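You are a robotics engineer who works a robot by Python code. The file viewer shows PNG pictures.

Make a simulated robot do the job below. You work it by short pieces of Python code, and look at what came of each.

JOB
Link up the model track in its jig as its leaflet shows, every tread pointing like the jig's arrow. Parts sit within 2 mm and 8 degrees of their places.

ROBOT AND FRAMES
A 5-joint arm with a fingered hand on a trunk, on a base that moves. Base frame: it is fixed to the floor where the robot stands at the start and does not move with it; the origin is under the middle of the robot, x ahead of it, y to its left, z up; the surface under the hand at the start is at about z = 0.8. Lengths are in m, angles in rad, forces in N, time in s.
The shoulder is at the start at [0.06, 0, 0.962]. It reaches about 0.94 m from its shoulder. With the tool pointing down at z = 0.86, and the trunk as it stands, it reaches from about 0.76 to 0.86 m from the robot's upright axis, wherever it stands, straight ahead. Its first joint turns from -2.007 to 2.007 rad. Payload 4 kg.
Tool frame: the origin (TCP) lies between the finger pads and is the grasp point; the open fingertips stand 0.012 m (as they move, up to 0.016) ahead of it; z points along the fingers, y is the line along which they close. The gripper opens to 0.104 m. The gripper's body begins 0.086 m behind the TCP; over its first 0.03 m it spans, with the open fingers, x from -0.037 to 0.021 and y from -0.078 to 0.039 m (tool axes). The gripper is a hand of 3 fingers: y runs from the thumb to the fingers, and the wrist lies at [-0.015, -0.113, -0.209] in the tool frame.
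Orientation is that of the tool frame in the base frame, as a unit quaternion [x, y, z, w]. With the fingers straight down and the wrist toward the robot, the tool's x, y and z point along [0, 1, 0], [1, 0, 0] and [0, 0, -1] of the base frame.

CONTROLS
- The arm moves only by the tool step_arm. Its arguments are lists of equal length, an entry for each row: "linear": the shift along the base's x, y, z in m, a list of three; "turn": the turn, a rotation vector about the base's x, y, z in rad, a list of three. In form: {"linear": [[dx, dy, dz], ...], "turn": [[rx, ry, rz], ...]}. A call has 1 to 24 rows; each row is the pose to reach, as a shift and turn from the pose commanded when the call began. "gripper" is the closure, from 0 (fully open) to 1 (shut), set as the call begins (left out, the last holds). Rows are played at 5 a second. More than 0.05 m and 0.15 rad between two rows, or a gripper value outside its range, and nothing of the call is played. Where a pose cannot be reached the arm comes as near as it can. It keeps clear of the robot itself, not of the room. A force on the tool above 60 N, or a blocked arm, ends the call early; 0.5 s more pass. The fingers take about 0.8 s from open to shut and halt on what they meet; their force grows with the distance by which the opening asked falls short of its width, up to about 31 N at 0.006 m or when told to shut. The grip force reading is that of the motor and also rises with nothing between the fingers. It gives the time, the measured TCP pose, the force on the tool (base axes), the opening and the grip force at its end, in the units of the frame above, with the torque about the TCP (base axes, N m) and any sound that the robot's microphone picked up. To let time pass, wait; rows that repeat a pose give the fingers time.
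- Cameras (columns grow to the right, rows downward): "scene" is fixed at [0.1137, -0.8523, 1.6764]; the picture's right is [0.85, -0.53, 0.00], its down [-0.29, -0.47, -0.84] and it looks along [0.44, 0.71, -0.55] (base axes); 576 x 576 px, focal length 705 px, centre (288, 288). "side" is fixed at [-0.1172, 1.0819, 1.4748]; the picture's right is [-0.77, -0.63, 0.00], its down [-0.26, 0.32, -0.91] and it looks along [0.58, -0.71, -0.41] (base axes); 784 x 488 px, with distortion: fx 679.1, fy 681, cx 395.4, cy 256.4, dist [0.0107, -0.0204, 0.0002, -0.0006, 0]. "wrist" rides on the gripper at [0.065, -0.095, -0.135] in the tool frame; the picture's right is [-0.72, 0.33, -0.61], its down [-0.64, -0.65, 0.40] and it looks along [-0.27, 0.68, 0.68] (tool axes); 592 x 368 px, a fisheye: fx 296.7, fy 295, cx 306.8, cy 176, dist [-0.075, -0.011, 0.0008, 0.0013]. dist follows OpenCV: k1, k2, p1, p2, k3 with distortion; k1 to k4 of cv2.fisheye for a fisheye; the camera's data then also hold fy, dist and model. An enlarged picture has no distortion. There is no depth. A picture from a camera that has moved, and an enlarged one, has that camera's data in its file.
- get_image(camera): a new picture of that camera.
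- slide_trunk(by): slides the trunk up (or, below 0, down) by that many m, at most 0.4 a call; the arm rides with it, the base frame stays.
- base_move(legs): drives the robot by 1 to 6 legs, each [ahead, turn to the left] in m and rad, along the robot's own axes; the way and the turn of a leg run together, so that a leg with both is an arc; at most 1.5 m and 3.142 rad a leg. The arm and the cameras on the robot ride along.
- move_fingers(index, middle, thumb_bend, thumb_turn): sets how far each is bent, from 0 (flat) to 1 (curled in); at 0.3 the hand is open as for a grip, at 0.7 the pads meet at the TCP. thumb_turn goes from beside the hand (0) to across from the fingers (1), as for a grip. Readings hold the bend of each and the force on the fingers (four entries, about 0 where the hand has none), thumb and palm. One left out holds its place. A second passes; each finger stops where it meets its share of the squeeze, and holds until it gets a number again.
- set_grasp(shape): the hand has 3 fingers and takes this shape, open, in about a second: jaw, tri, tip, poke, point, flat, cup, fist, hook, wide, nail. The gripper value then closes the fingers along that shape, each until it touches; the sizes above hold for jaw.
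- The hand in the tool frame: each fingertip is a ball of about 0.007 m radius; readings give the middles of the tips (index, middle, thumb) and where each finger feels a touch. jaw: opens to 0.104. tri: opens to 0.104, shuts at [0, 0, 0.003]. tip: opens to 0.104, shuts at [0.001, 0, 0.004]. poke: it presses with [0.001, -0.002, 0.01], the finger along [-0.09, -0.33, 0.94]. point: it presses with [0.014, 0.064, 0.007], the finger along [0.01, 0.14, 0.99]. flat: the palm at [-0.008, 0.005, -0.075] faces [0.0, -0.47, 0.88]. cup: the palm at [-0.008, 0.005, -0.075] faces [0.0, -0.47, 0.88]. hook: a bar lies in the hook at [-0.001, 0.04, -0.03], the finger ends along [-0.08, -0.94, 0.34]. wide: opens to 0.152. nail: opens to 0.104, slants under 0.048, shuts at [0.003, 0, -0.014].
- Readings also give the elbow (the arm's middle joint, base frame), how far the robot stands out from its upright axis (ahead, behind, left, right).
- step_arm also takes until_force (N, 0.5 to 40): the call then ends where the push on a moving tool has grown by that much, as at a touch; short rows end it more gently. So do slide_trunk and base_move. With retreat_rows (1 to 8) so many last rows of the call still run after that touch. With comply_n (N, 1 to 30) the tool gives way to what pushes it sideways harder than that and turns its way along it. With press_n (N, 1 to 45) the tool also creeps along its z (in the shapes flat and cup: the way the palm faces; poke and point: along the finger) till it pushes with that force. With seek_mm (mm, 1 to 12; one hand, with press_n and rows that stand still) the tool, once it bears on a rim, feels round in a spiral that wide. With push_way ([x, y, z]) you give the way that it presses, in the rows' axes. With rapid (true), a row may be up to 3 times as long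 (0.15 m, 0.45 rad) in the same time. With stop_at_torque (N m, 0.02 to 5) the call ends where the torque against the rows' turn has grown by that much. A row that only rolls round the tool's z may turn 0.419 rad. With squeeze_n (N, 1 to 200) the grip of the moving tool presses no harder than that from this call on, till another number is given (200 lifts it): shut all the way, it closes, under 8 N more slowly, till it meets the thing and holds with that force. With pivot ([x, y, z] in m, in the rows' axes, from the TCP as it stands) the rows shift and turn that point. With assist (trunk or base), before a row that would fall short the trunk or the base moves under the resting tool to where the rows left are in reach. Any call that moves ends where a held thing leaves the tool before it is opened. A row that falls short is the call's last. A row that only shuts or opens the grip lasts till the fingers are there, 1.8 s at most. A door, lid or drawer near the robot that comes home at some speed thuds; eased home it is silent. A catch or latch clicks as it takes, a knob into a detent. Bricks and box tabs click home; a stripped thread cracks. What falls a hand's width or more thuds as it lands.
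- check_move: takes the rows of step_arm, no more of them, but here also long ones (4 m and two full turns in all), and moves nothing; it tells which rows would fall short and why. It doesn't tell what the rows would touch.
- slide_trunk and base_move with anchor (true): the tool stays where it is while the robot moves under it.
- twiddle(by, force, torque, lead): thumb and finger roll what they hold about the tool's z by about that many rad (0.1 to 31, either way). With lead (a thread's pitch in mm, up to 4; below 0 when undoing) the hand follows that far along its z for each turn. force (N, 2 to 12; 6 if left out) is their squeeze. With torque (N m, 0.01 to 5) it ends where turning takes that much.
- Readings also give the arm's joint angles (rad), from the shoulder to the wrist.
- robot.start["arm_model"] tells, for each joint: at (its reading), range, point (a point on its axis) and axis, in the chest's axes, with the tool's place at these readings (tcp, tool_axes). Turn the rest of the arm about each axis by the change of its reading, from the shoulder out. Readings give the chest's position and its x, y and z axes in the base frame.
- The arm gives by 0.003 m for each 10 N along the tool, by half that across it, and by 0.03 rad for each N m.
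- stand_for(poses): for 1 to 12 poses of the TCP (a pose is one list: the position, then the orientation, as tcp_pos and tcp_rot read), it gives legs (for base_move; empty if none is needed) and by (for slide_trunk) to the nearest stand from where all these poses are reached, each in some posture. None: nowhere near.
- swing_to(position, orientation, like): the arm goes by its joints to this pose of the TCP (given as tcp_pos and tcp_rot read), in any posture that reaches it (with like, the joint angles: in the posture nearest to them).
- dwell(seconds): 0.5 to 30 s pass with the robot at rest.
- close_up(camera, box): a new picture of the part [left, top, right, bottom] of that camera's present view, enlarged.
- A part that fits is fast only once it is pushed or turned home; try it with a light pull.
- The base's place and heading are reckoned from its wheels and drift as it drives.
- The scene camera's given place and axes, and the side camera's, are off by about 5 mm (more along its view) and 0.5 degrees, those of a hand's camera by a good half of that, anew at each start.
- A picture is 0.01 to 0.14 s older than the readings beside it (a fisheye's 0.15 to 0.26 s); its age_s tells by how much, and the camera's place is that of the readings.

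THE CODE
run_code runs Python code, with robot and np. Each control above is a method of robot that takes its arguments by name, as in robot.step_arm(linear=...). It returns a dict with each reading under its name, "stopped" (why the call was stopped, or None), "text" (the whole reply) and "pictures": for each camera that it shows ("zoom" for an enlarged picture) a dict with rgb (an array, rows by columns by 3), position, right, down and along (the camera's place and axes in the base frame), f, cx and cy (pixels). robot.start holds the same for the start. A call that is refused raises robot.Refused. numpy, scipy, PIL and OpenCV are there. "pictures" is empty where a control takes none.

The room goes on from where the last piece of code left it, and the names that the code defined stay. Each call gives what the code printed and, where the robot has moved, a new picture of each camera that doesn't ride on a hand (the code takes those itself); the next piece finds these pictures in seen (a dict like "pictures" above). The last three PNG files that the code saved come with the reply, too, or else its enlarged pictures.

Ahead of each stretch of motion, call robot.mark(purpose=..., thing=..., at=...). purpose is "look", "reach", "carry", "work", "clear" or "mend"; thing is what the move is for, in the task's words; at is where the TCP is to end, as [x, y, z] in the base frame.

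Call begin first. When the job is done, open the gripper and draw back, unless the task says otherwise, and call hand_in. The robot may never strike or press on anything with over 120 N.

Request:
begin()

```text
The code runs in /workdir/runs/start0.
clock: 0.0
tcp_pos: [0.462, 0.3047, 1.0195]
tcp_rot: [0.464, 0.886, 0.002, -0.004]
ft_force: [0.9, 0.1, 0.0]
moment: [-0.01, -0.02, 0.01]
grip_width: 0.1037
grasp_force: 0.1
shape: jaw
bend: [0.3, 0.3, 0.3, 0.97]
finger forces: [0.0, 0.1, 0.1, 0.0, 0.0, 0.1]
fingertips: [[0.0058, 0.0583, 0.0026], [-0.0108, 0.0586, 0.004], [-0.0003, -0.0585, 0.0023]]
joint angles: [-0.618, 0.012, 0.0, 1.869, 0.0, 0.616, 0.014]
elbow: [0.0921, 0.0271, 1.3025]
trunk travel left (down, up): [-0.475, 0.515]
robot x, y, heading: [0.0003, -0.0008, -0.002]
stands out: [0.536, 0.286, 0.354, 0.326]
chest position: [-0.0009, 0.0005, 0.9622]
chest axes: [[1.0, 0.0, 0.0], [0.0, 1.0, -0.0001], [0.0, 0.0001, 1.0]]
at 0 s; pictures: scene, side
```

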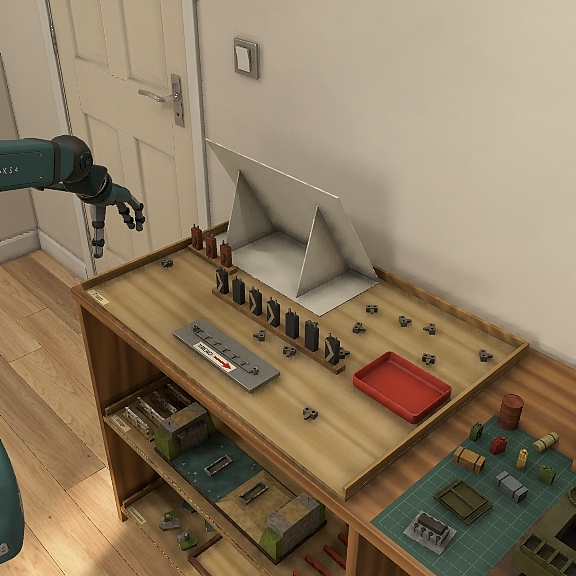

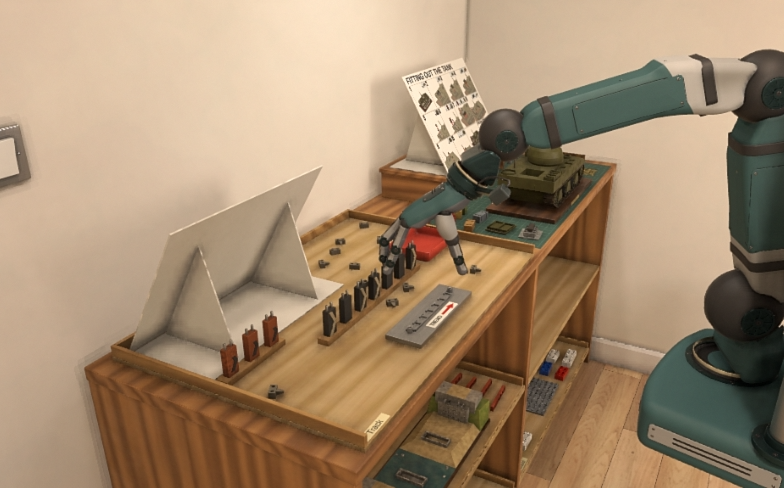

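```python
from PIL import Image
import json
print(robot.start.keys())
print(robot.start['arm_model'])
def save(p,name,scale=1):
    im=Image.fromarray(np.asarray(p['rgb']).astype(np.uint8))
    if scale!=1: im=im.resize((int(im.width*scale),int(im.height*scale)),Image.LANCZOS)
    im.save(name)
r=robot.close_up(camera='scene',box=[160,220,370,430])
print(r['text'])
z1=r['pictures']['zoom'];save(z1,'a.png')
print({k:(v if k!='rgb' else v.shape) for k,v in z1.items()})
r=robot.get_image(camera='wrist')
w0=r['pictures']['wrist'];save(w0,'b.png',2)
print({k:(v if k!='rgb' else v.shape) for k,v in w0.items()})
r=robot.close_up(camera='side',box=[200,220,500,420])
z2=r['pictures']['zoom'];save(z2,'c.png')
```

```text
dict_keys(['stopped', 'text', 'clock', 'tcp_pos', 'tcp_rot', 'ft_force', 'moment', 'grip_width', 'grasp_force', 'shape', 'bend', 'finger forces', 'fingertips', 'joint angles', 'elbow', 'trunk travel left (down, up)', 'robot x, y, heading', 'stands out', 'chest position', 'chest axes', 'pictures', 'arm_model'])
{'at': [-0.61785, 0.01152, 0.0, 1.86872, 0.0, 0.61575, 0.01466], 'range': [[-1.95477, 1.95477], [-0.31416, 2.70526], [0.0, 0.0], [0.03491, 2.56563], [0.0, 0.0], [-2.00713, 2.00713], [-3.00197, 3.00197]], 'point': [[0.06, -0.0001, -0.0999], [0.06, -0.0001, 0.0001], [0.0609, 0.0005, 0.1019], [0.0936, 0.0237, 0.339], [0.191, 0.0929, 0.34], [0.3782, 0.226, 0.2666], [0.4126, 0.2504, 0.2107]], 'axis': [[0.0, 0.0001, -1.0], [-0.5793, 0.8151, 0.0001], [0.0, 0.0, 0.0], [-0.5793, 0.8151, 0.0001], [0.0, 0.0, 0.0], [-0.5793, 0.8151, 0.0001], [0.4905, 0.3487, -0.7986]], 'slides': [False, False, False, False, False, False, False], 'tcp': [0.4618, 0.3046, 0.0575], 'tool_axes': [[-0.5698, 0.8218, 0.0089], [0.8218, 0.5698, 0.0], [-0.0051, 0.0073, -1.0]]}
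2.74 times; it has an f, cx and cy of its own
{'position': array([ 0.1137, -0.8523,  1.6764]), 'right': array([ 0.8506, -0.5258,  0.    ]), 'down': array([-0.2876, -0.4653, -0.8371]), 'along': array([ 0.4402,  0.7121, -0.547 ]), 'f': 1934.6, 'cx': 351.1, 'cy': 186.5, 'age_s': 0.075, 'rgb': (576, 576, 3)}
{'position': array([0.3475, 0.3028, 1.1552]), 'right': array([ 0.6821, -0.4104,  0.6053]), 'down': array([-0.1745, -0.8951, -0.4102]), 'along': array([ 0.7102,  0.1742, -0.6821]), 'f': 296.7, 'cx': 306.8, 'cy': 176.0, 'fy': 295.0, 'dist': array([-0.075 , -0.011 ,  0.0008,  0.0013]), 'model': 'fisheye', 'age_s': 0.218, 'rgb': (368, 592, 3)}
at 0 s; pictures: a.png, b.png, c.png
```

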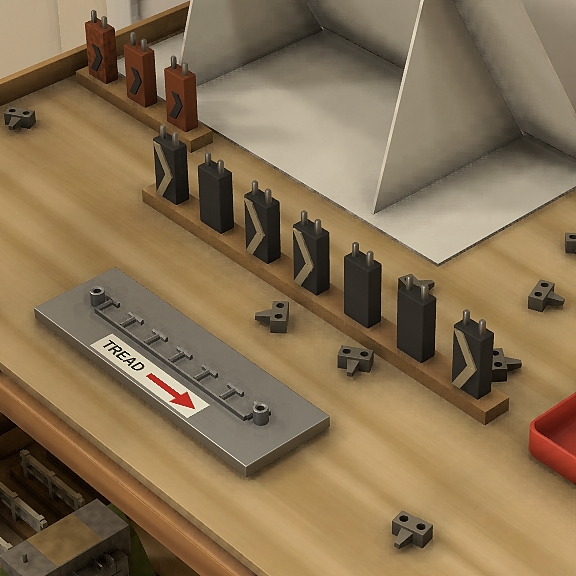

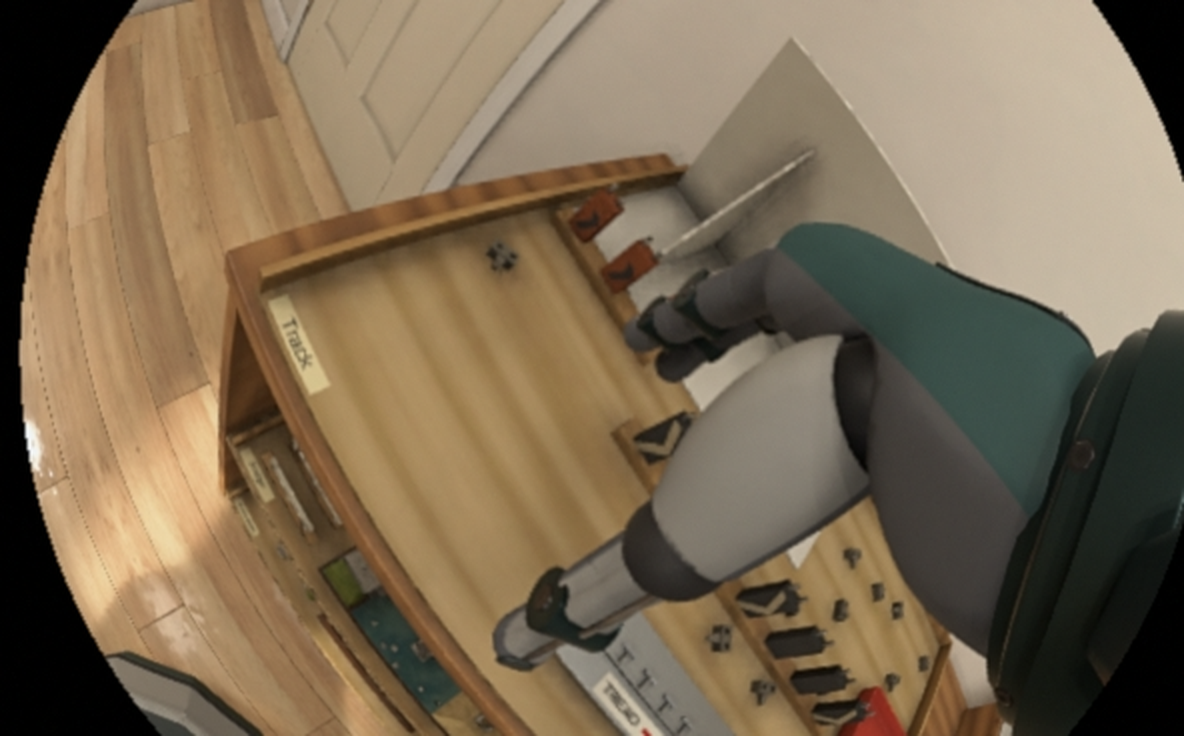

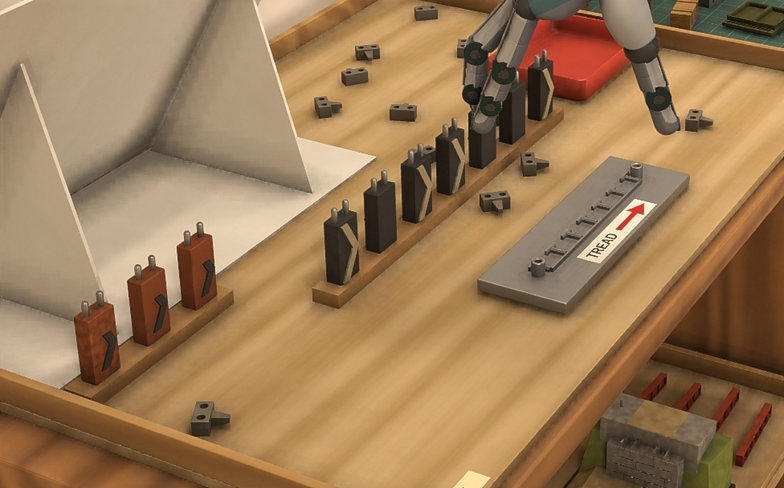

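```python
r=robot.close_up(camera='scene',box=[170,305,286,405])
zj=r['pictures']['zoom'];save(zj,'a.png',2)
r=robot.close_up(camera='side',box=[375,275,485,355])
zj2=r['pictures']['zoom'];save(zj2,'b.png',1.5)
r=robot.close_up(camera='side',box=[390,40,530,190])
zl=r['pictures']['zoom'];save(zl,'c.png',2)
for z in (zj,zj2,zl): print(z['rgb'].shape,z['f'],z['cx'],z['cy'])
```

```text
(576, 576, 3) 3502.3 585.9 -44.7
(488, 784, 3) 4159.5 179.8 -113.5
(488, 784, 3) 2219.8 180.7 704.7
at 0 s; pictures: a.png, b.png, c.png
```

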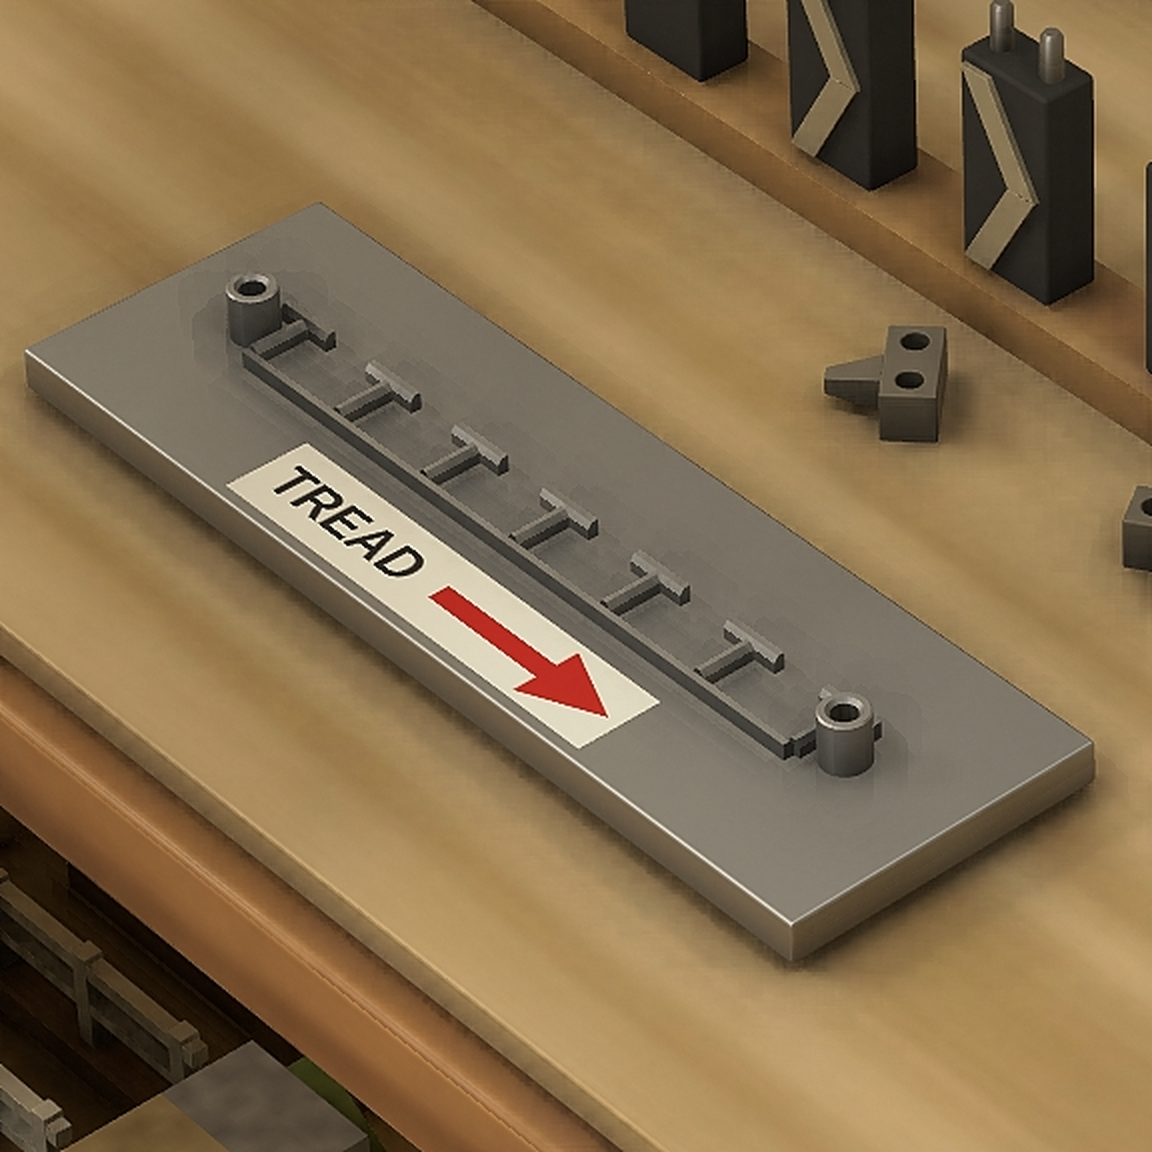

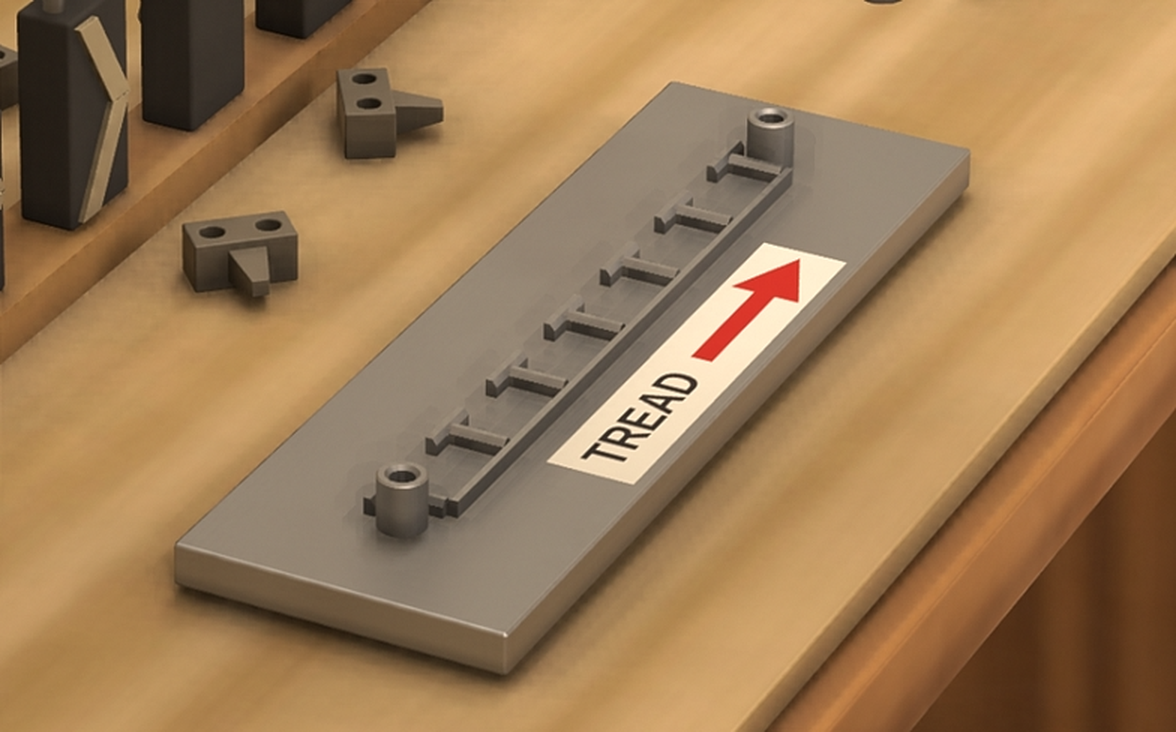

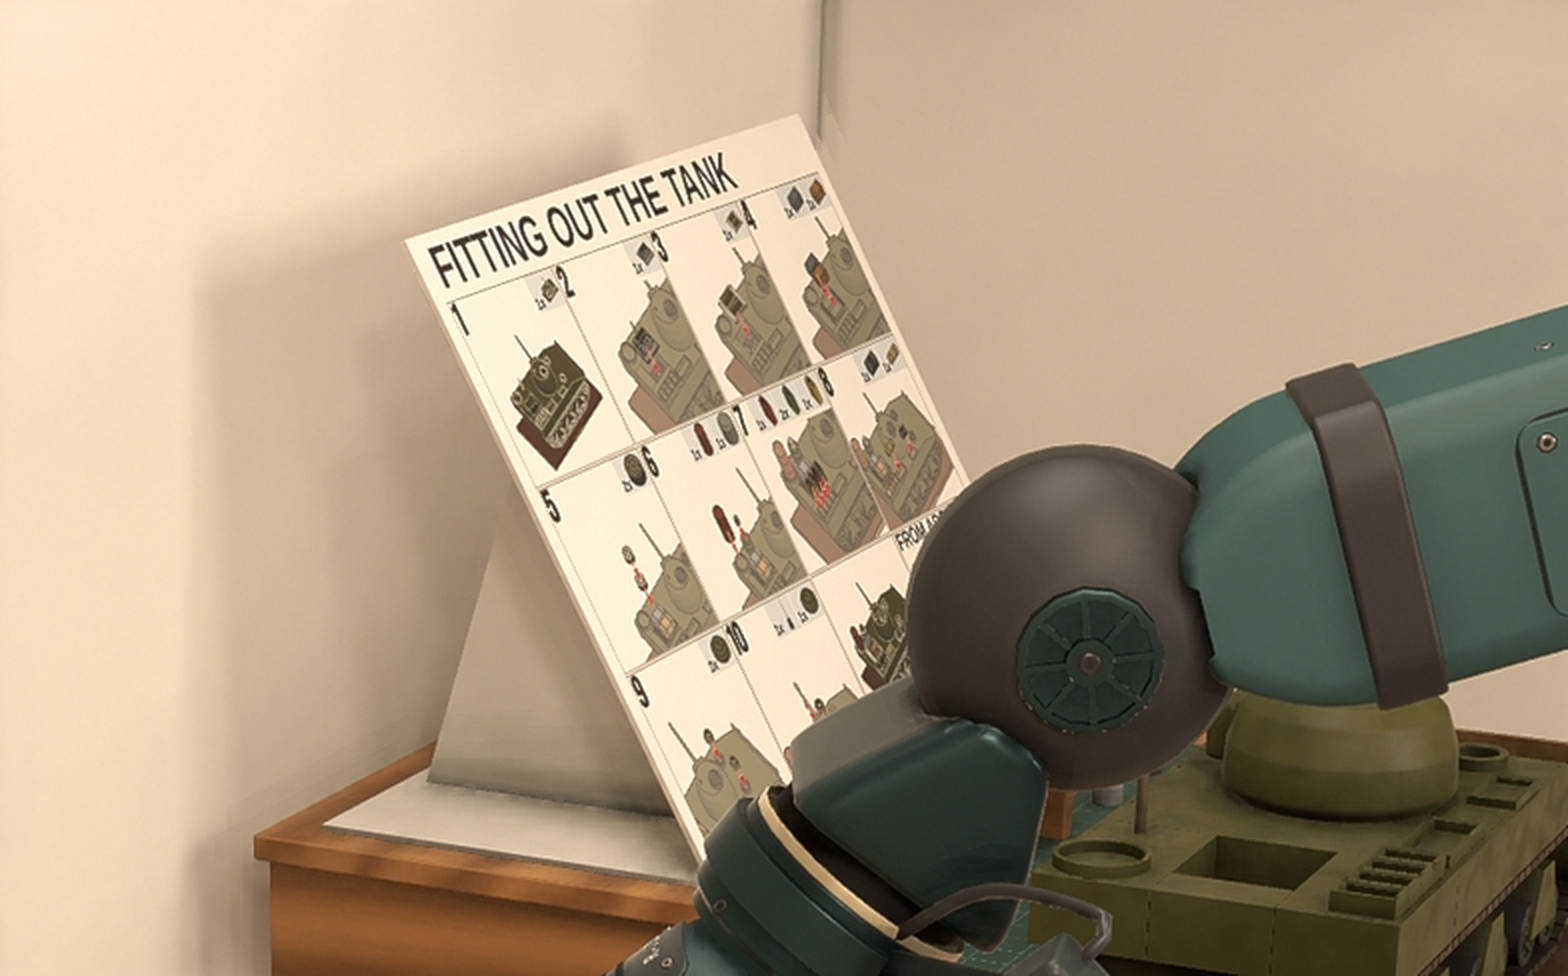

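```python
import cv2
from scipy.spatial.transform import Rotation as Rot
def camR(p): return np.array([p['right'],p['down'],p['along']]).T
def Kd(p):
    K=np.array([[p['f'],0,p['cx']],[0,p.get('fy',p['f']),p['cy']],[0,0,1.]])
    return K,(np.array(p['dist'],float) if p.get('dist') is not None else None)
def ray(p,uv):
    K,d=Kd(p); uv=np.array(uv,float).reshape(1,1,2)
    if p.get('model')=='fisheye': n=cv2.fisheye.undistortPoints(uv,K,d)[0,0]
    elif d is not None: n=cv2.undistortPoints(uv,K,d)[0,0]
    else: n=np.array([(uv[0,0,0]-K[0,2])/K[0,0],(uv[0,0,1]-K[1,2])/K[1,1]])
    v=camR(p)@np.array([n[0],n[1],1]); return np.array(p['position']),v/np.linalg.norm(v)
def proj(p,X):
    K,d=Kd(p); X=np.atleast_2d(np.array(X,float)); c=(X-p['position'])@camR(p)
    if p.get('model')=='fisheye':
        r=np.hypot(c[:,0],c[:,1]); th=np.arctan2(r,c[:,2]); td=th*(1+d[0]*th**2+d[1]*th**4+d[2]*th**6+d[3]*th**8)
        s=td/np.maximum(r,1e-12); return np.c_[K[0,0]*c[:,0]*s+K[0,2],K[1,1]*c[:,1]*s+K[1,2]]
    return cv2.projectPoints(c.reshape(-1,1,3),np.zeros(3),np.zeros(3),K,d if d is not None else np.zeros(5))[0].reshape(-1,2)
def onz(p,uv,z):
    o,v=ray(p,uv); return o+v*(z-o[2])/v[2]
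def tri(*obs):
    A=np.zeros((3,3));b=np.zeros(3);R=[]
    for p,uv in obs:
        o,v=ray(p,uv);M=np.eye(3)-np.outer(v,v);A+=M;b+=M@o;R.append((o,M))
    X=np.linalg.solve(A,b); return X,[round(float(np.linalg.norm(M@(X-o))),4) for o,M in R]
np.set_printoptions(precision=4,suppress=True,linewidth=160)
S0=robot.start['pictures']['scene'];D0=robot.start['pictures']['side']
def u(x,y,s): return ((x+.5)/s-.5,(y+.5)/s-.5)
pairs={'postL':((252,288),(402,474)),'postR':((845,711),(770,117)),'cNL':((25,352),(506,634)),'cFL':((320,203),(175,544)),'cFR':((1093,743),(673,82)),'cNR':((793,923),(970,150)),'tip':((608,717),(800,259))}
for k,(a,b) in pairs.items(): print(k,tri((zj,u(*a,2)),(zj2,u(*b,1.5))))
print('stand topL',tri((S0,(205,139)),(D0,(170,234))))
print('stand topR',tri((S0,(338,197)),(D0,(321,167))))
print('stand base nearR',tri((S0,(320,316)),(D0,(342,282))))
print('stand base farR',onz(S0,(379,281),0.80))
print('stand base farL',onz(D0,(130,349),0.80))
print('tray corners', onz(S0,(528,345),0.815),onz(S0,(347,488),0.815),onz(S0,(80,288),0.815), onz(D0,(112,347),.815))
r=robot.close_up(camera='scene',box=[180,120,400,340])
zs=r['pictures']['zoom'];save(zs,'a.png',2)
r=robot.close_up(camera='side',box=[60,150,400,420])
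zs2=r['pictures']['zoom'];save(zs2,'b.png',1.5)
```

```text
postL (array([0.556 , 0.2165, 0.8395]), [0.0001, 0.0001])
postR (array([0.5917, 0.0375, 0.8393]), [0.0008, 0.0008])
cNL (array([0.5141, 0.2363, 0.8275]), [0.0001, 0.0001])
cFL (array([0.587 , 0.2511, 0.8276]), [0.0003, 0.0003])
cFR (array([0.6331, 0.0173, 0.8274]), [0.0011, 0.0011])
cNR (array([0.5606, 0.0027, 0.8274]), [0.0011, 0.0011])
tip (array([0.5594, 0.0715, 0.828 ]), [0.0008, 0.0008])
stand topL (array([0.76  , 0.5543, 1.0793]), [0.0002, 0.0002])
stand topR (array([0.8438, 0.147 , 1.0769]), [0.0027, 0.0027])
stand base nearR (array([0.8041, 0.1359, 0.8216]), [0.0015, 0.0015])
stand base farR [1.0131 0.2034 0.8   ]
stand base farL [0.9498 0.5558 0.8   ]
tray corners [ 1.1037 -0.1578  0.815 ] [ 0.5857 -0.2635  0.815 ] [0.4119 0.5133 0.815 ] [0.9578 0.5845 0.815 ]
at 0 s; pictures: a.png, b.png
```

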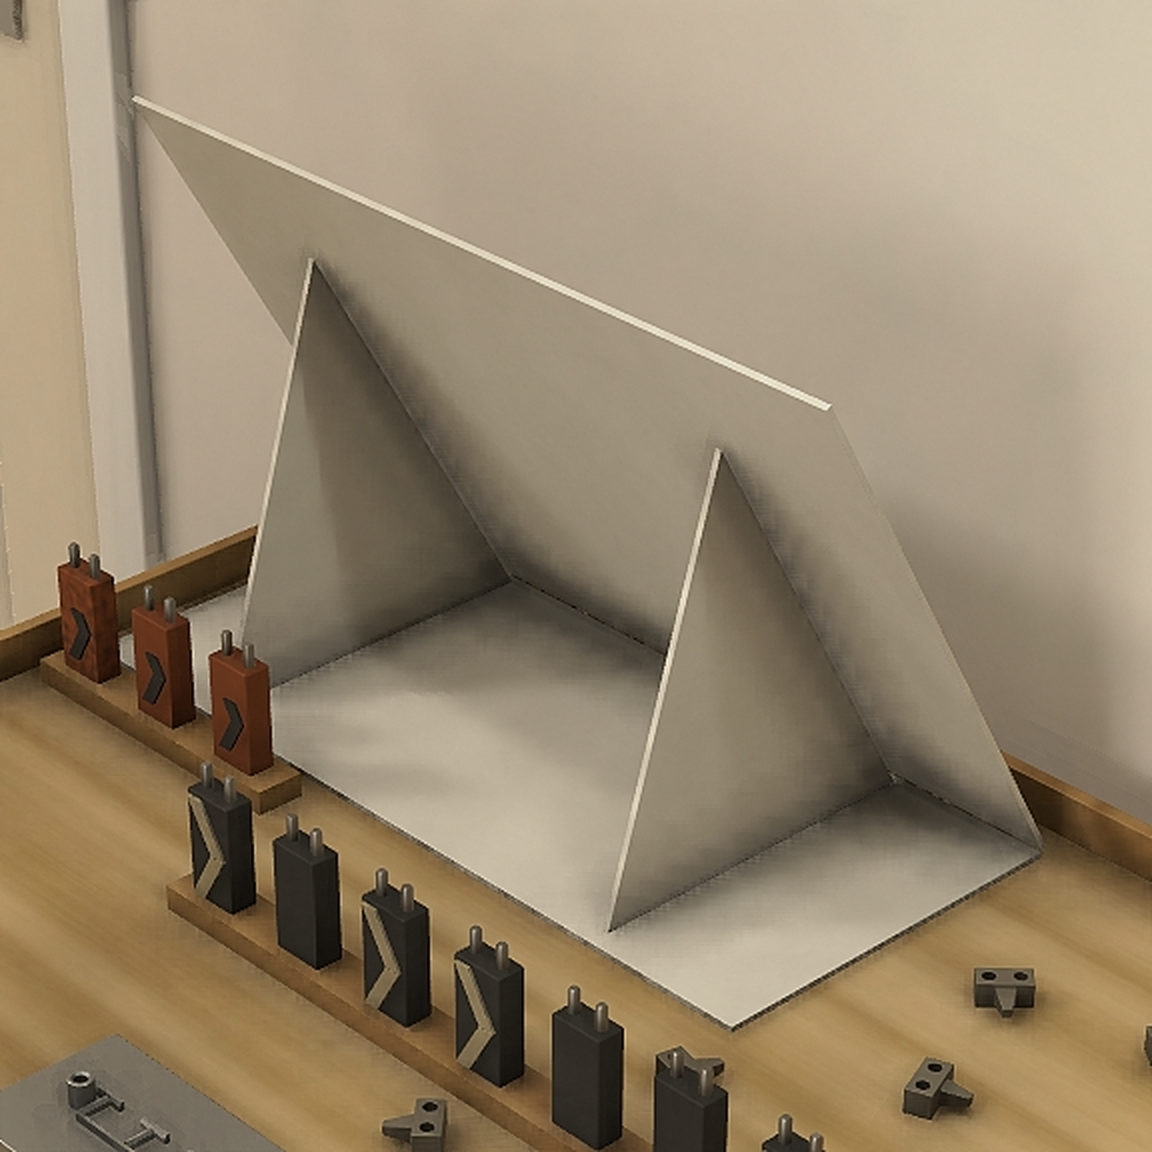

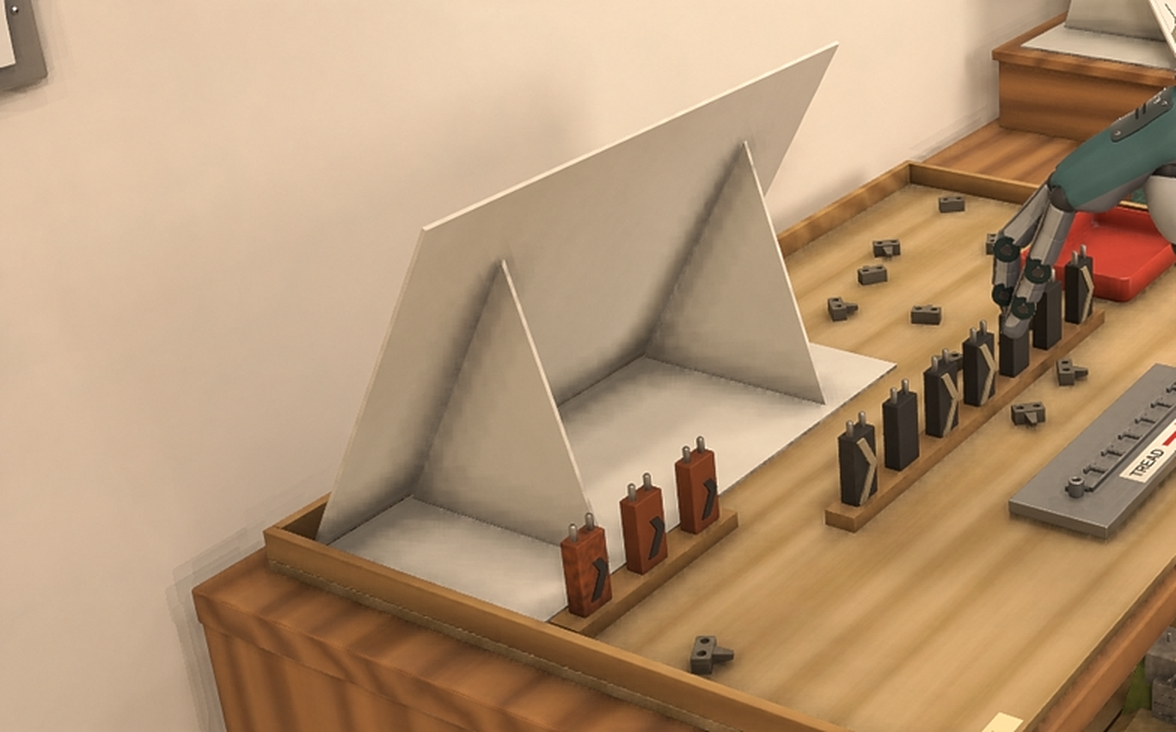

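```python
def zoomat(cam,X=None,uv=None,base=None,k=6):
    base=base or (S0 if cam=='scene' else D0)
    H,W=base['rgb'].shape[:2]
    if uv is None: uv=proj(base,X)[0]
    w,h=W/k,H/k
    l=float(np.clip(uv[0]-w/2,0,W-w));t=float(np.clip(uv[1]-h/2,0,H-h))
    return robot.close_up(camera=cam,box=[l,t,l+w,t+h])['pictures']['zoom']
za=zoomat('scene',uv=(300,335));save(za,'a.png',2)
zb=zoomat('side',uv=(370,300));save(zb,'b.png',2)
zc=zoomat('scene',uv=(395,335));save(zc,'c.png',2)
for z in (za,zb,zc): print(z['f'],z['cx'],z['cy'])
```

```text
4231.9 216.0 6.0
4077.9 544.2 -16.9
4231.9 -354.0 6.0
at 0 s; pictures: a.png, b.png, c.png
```

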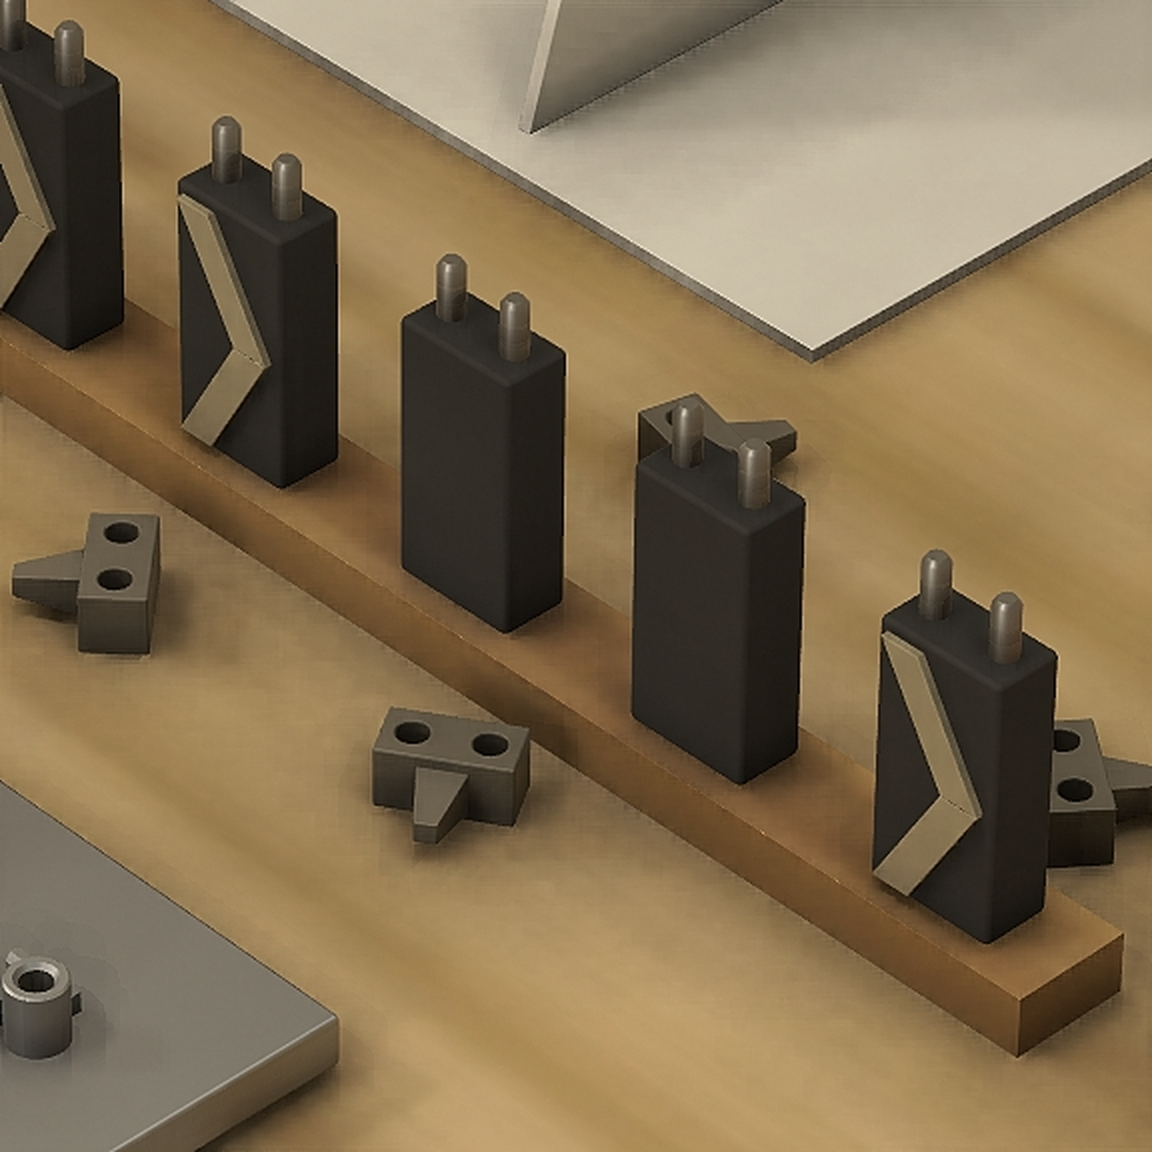

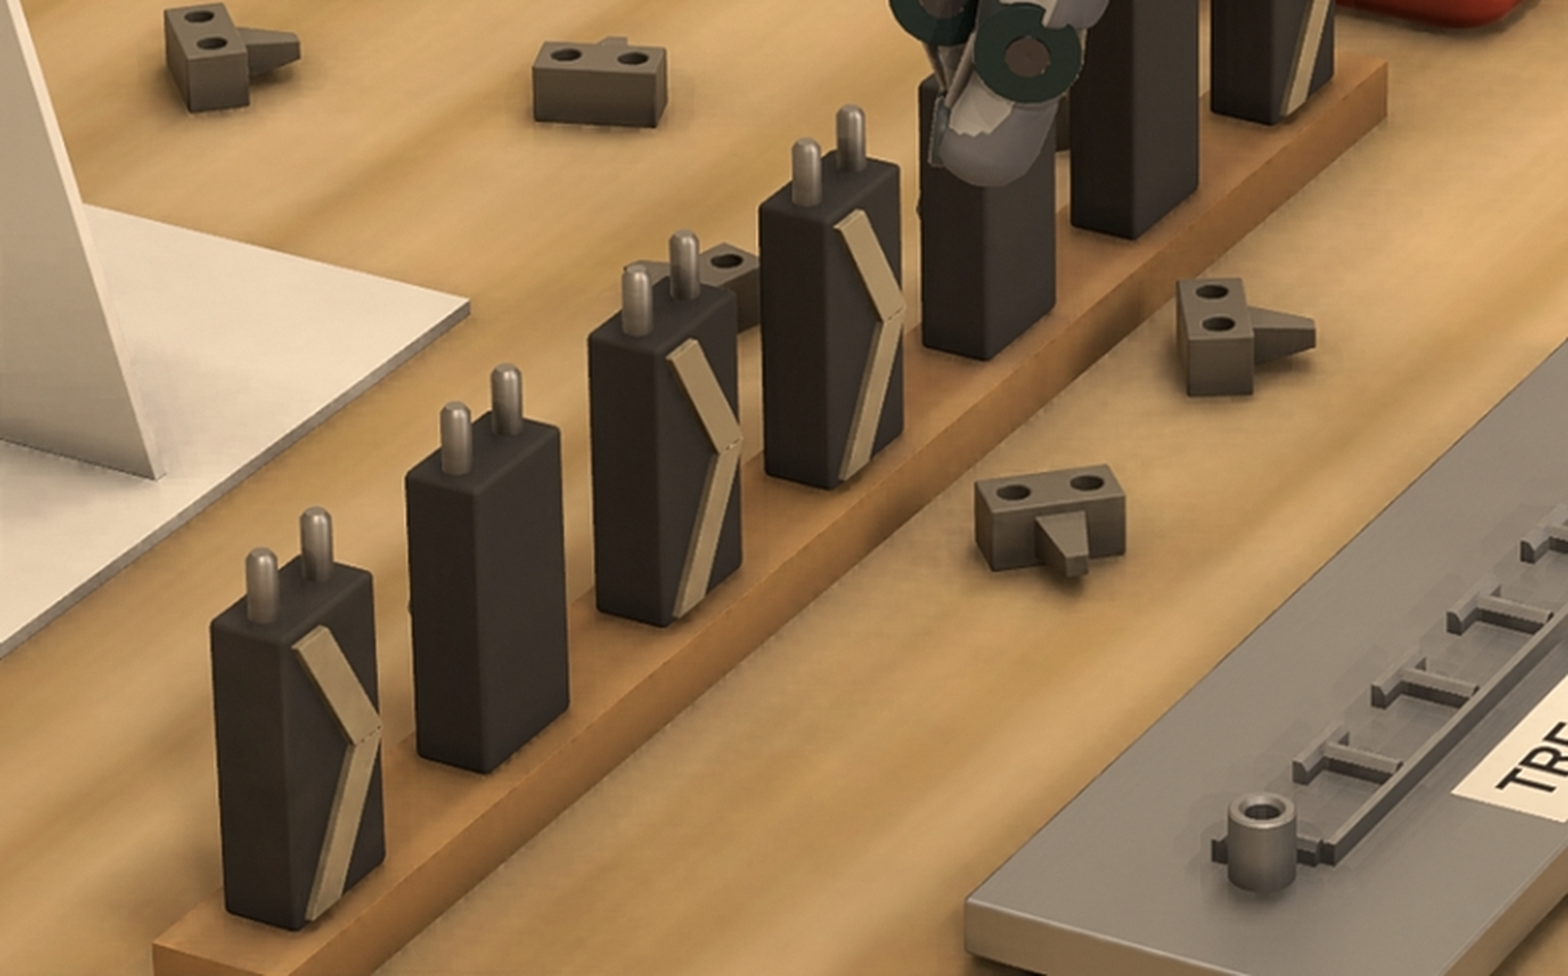

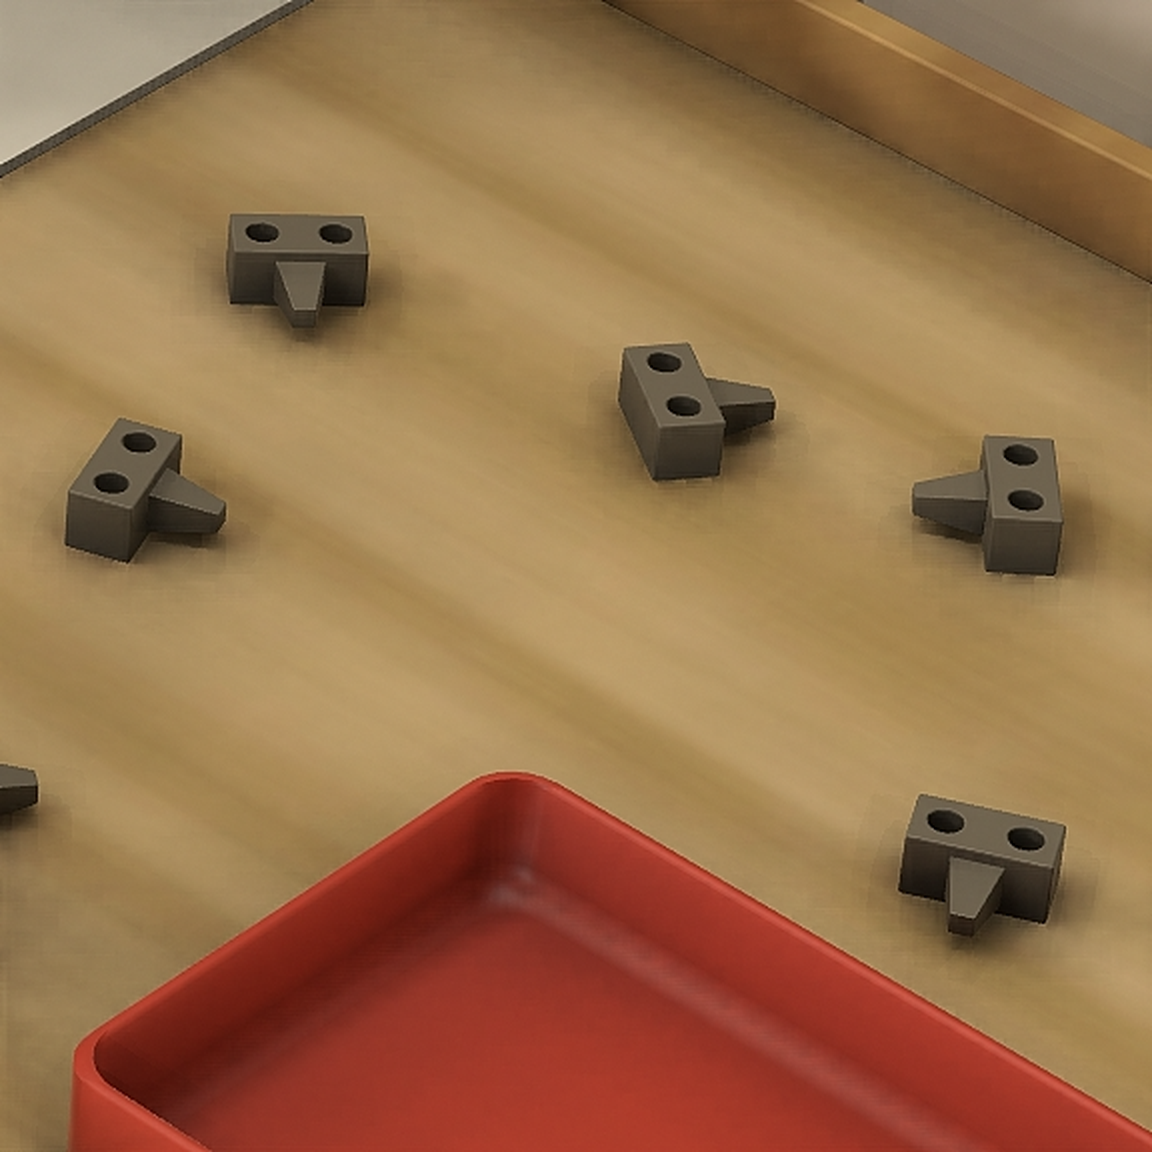

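```python
def T2(a,b): return tri((za,u(*a,2)),(zb,u(*b,2)))
# connector near link 4 (scene left one): top corners
c=[T2((90,513),(976,479)),T2((160,514),(992,512)),T2((150,596),(1126,497)),T2((78,595),(1108,465))]
print('try A');[print(x) for x in c]
c=[T2((90,513),(992,512)),T2((160,514),(976,479)),T2((150,596),(1108,465)),T2((78,595),(1126,497))]
print('try B');[print(x) for x in c]
P=np.array([x[0] for x in c]);print([np.linalg.norm(P[i]-P[(i+1)%4]) for i in range(4)])
h1=T2((121,532),(1013,492));h2=T2((114,579),(1087,482));print(h1,h2,np.linalg.norm(h1[0]-h2[0]))
print('bottom',T2((79,651),(1125,553)))
print('horn tip',T2((13,565),(1066,559)),T2((13,580),(1087,557)),T2((13,597),(1087,573)))
print('horn base',T2((84,550),(1036,517)),T2((78,585),(1085,512)))
# link 4
p1=T2((226,120),(806,143));p2=T2((287,157),(850,109));print('pins',p1,p2,np.linalg.norm(p1[0]-p2[0]))
print('top corner nearL',T2((179,185),(826,224)),'nearR',T2((282,245),(901,166)))
print('bot corner nearL',T2((181,428),(830,489)),'nearR',T2((282,489),(904,432)))
print('chev tip',T2((264,368),(905,311)))
print('rack corner',tri((zs,u(167,884,2)),(zb,u(265,975,2))))
```

```text
try A
(array([0.6673, 0.1502, 0.8309]), [0.0022, 0.0022])
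(array([0.6737, 0.1447, 0.8253]), [0.0039, 0.0039])
(array([0.6603, 0.1256, 0.8252]), [0.0044, 0.0044])
(array([0.6541, 0.1315, 0.8306]), [0.0018, 0.0018])
try B
(array([0.6657, 0.1509, 0.8279]), [0.0008, 0.0008])
(array([0.6752, 0.144 , 0.8283]), [0.0009, 0.0009])
(array([0.662 , 0.1251, 0.828 ]), [0.0014, 0.0014])
(array([0.6524, 0.132 , 0.8278]), [0.0012, 0.0012])
[np.float64(0.011770886438767128), np.float64(0.023014551330090095), np.float64(0.011898973385775606), np.float64(0.023192170705124065)]
(array([0.6674, 0.1434, 0.8281]), [0.0008, 0.0008]) (array([0.6599, 0.1327, 0.8281]), [0.0008, 0.0008]) 0.01303592161645133
bottom (array([0.6524, 0.1318, 0.8167]), [0.0008, 0.0008])
horn tip (array([0.6503, 0.15  , 0.8238]), [0.0008, 0.0008]) (array([0.6484, 0.1468, 0.8235]), [0.0008, 0.0008]) (array([0.6484, 0.1466, 0.8202]), [0.0006, 0.0006])
horn base (array([0.6611, 0.1449, 0.826 ]), [0.0007, 0.0007]) (array([0.656 , 0.1377, 0.8255]), [0.0005, 0.0005])
pins (array([0.6984, 0.1599, 0.8905]), [0.001, 0.001]) (array([0.7014, 0.1452, 0.8905]), [0.001, 0.001]) 0.015039799564967435
top corner nearL (array([0.6912, 0.1631, 0.8786]), [0.0007, 0.0007]) nearR (array([0.6962, 0.1383, 0.8788]), [0.001, 0.001])
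bot corner nearL (array([0.6909, 0.1633, 0.8287]), [0.0005, 0.0005]) nearR (array([0.6959, 0.1388, 0.8286]), [0.0011, 0.0011])
chev tip (array([0.6937, 0.1406, 0.8532]), [0.0012, 0.0012])
rack corner (array([0.6526, 0.3371, 0.8288]), [0.0004, 0.0004])
at 0 s; pictures: none, as the robot has not moved
```

```python
st=robot.start
za=zoomat('scene',uv=(115,218));save(za,'a.png',2)
zb=zoomat('side',uv=(425,245));save(zb,'b.png',2)
r=robot.close_up(camera='wrist',box=[200,110,440,350]);zc=r['pictures']['zoom'];save(zc,'c.png',2)
print({k:(v if k!='rgb' else v.shape) for k,v in zc.items()})
Rt=Rot.from_quat(st['tcp_rot']).as_matrix();tips=np.array(st['tcp_pos'])+np.array(st['fingertips'])@Rt.T
print(tips);print(proj(za,tips)*2,proj(zb,tips)*2,proj(zc,tips)*2)
hand_scene0,hand_side0,hand_wrist0=za,zb,zc
```

```text
{'position': array([0.3475, 0.3028, 1.1552]), 'right': array([ 0.6821, -0.4104,  0.6053]), 'down': array([-0.1745, -0.8951, -0.4102]), 'along': array([ 0.7102,  0.1742, -0.6821]), 'f': 560.4, 'cx': 256.4, 'cy': 145.8, 'age_s': 0.218, 'rgb': (592, 592, 3)}
[[0.5066 0.3427 1.0169]
 [0.5163 0.3292 1.0154]
 [0.4141 0.2712 1.0172]]
[[ 854.1315  700.8429]
 [ 942.2779  727.7943]
 [ 457.4228 1040.7397]] [[ 313.8235  785.1335]
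 [ 323.1309  742.4079]
 [1207.3788  793.7212]] [[557.0906 256.2588]
 [613.061  313.2099]
 [305.5446 896.2826]]
at 0 s; pictures: a.png, b.png, c.png
```

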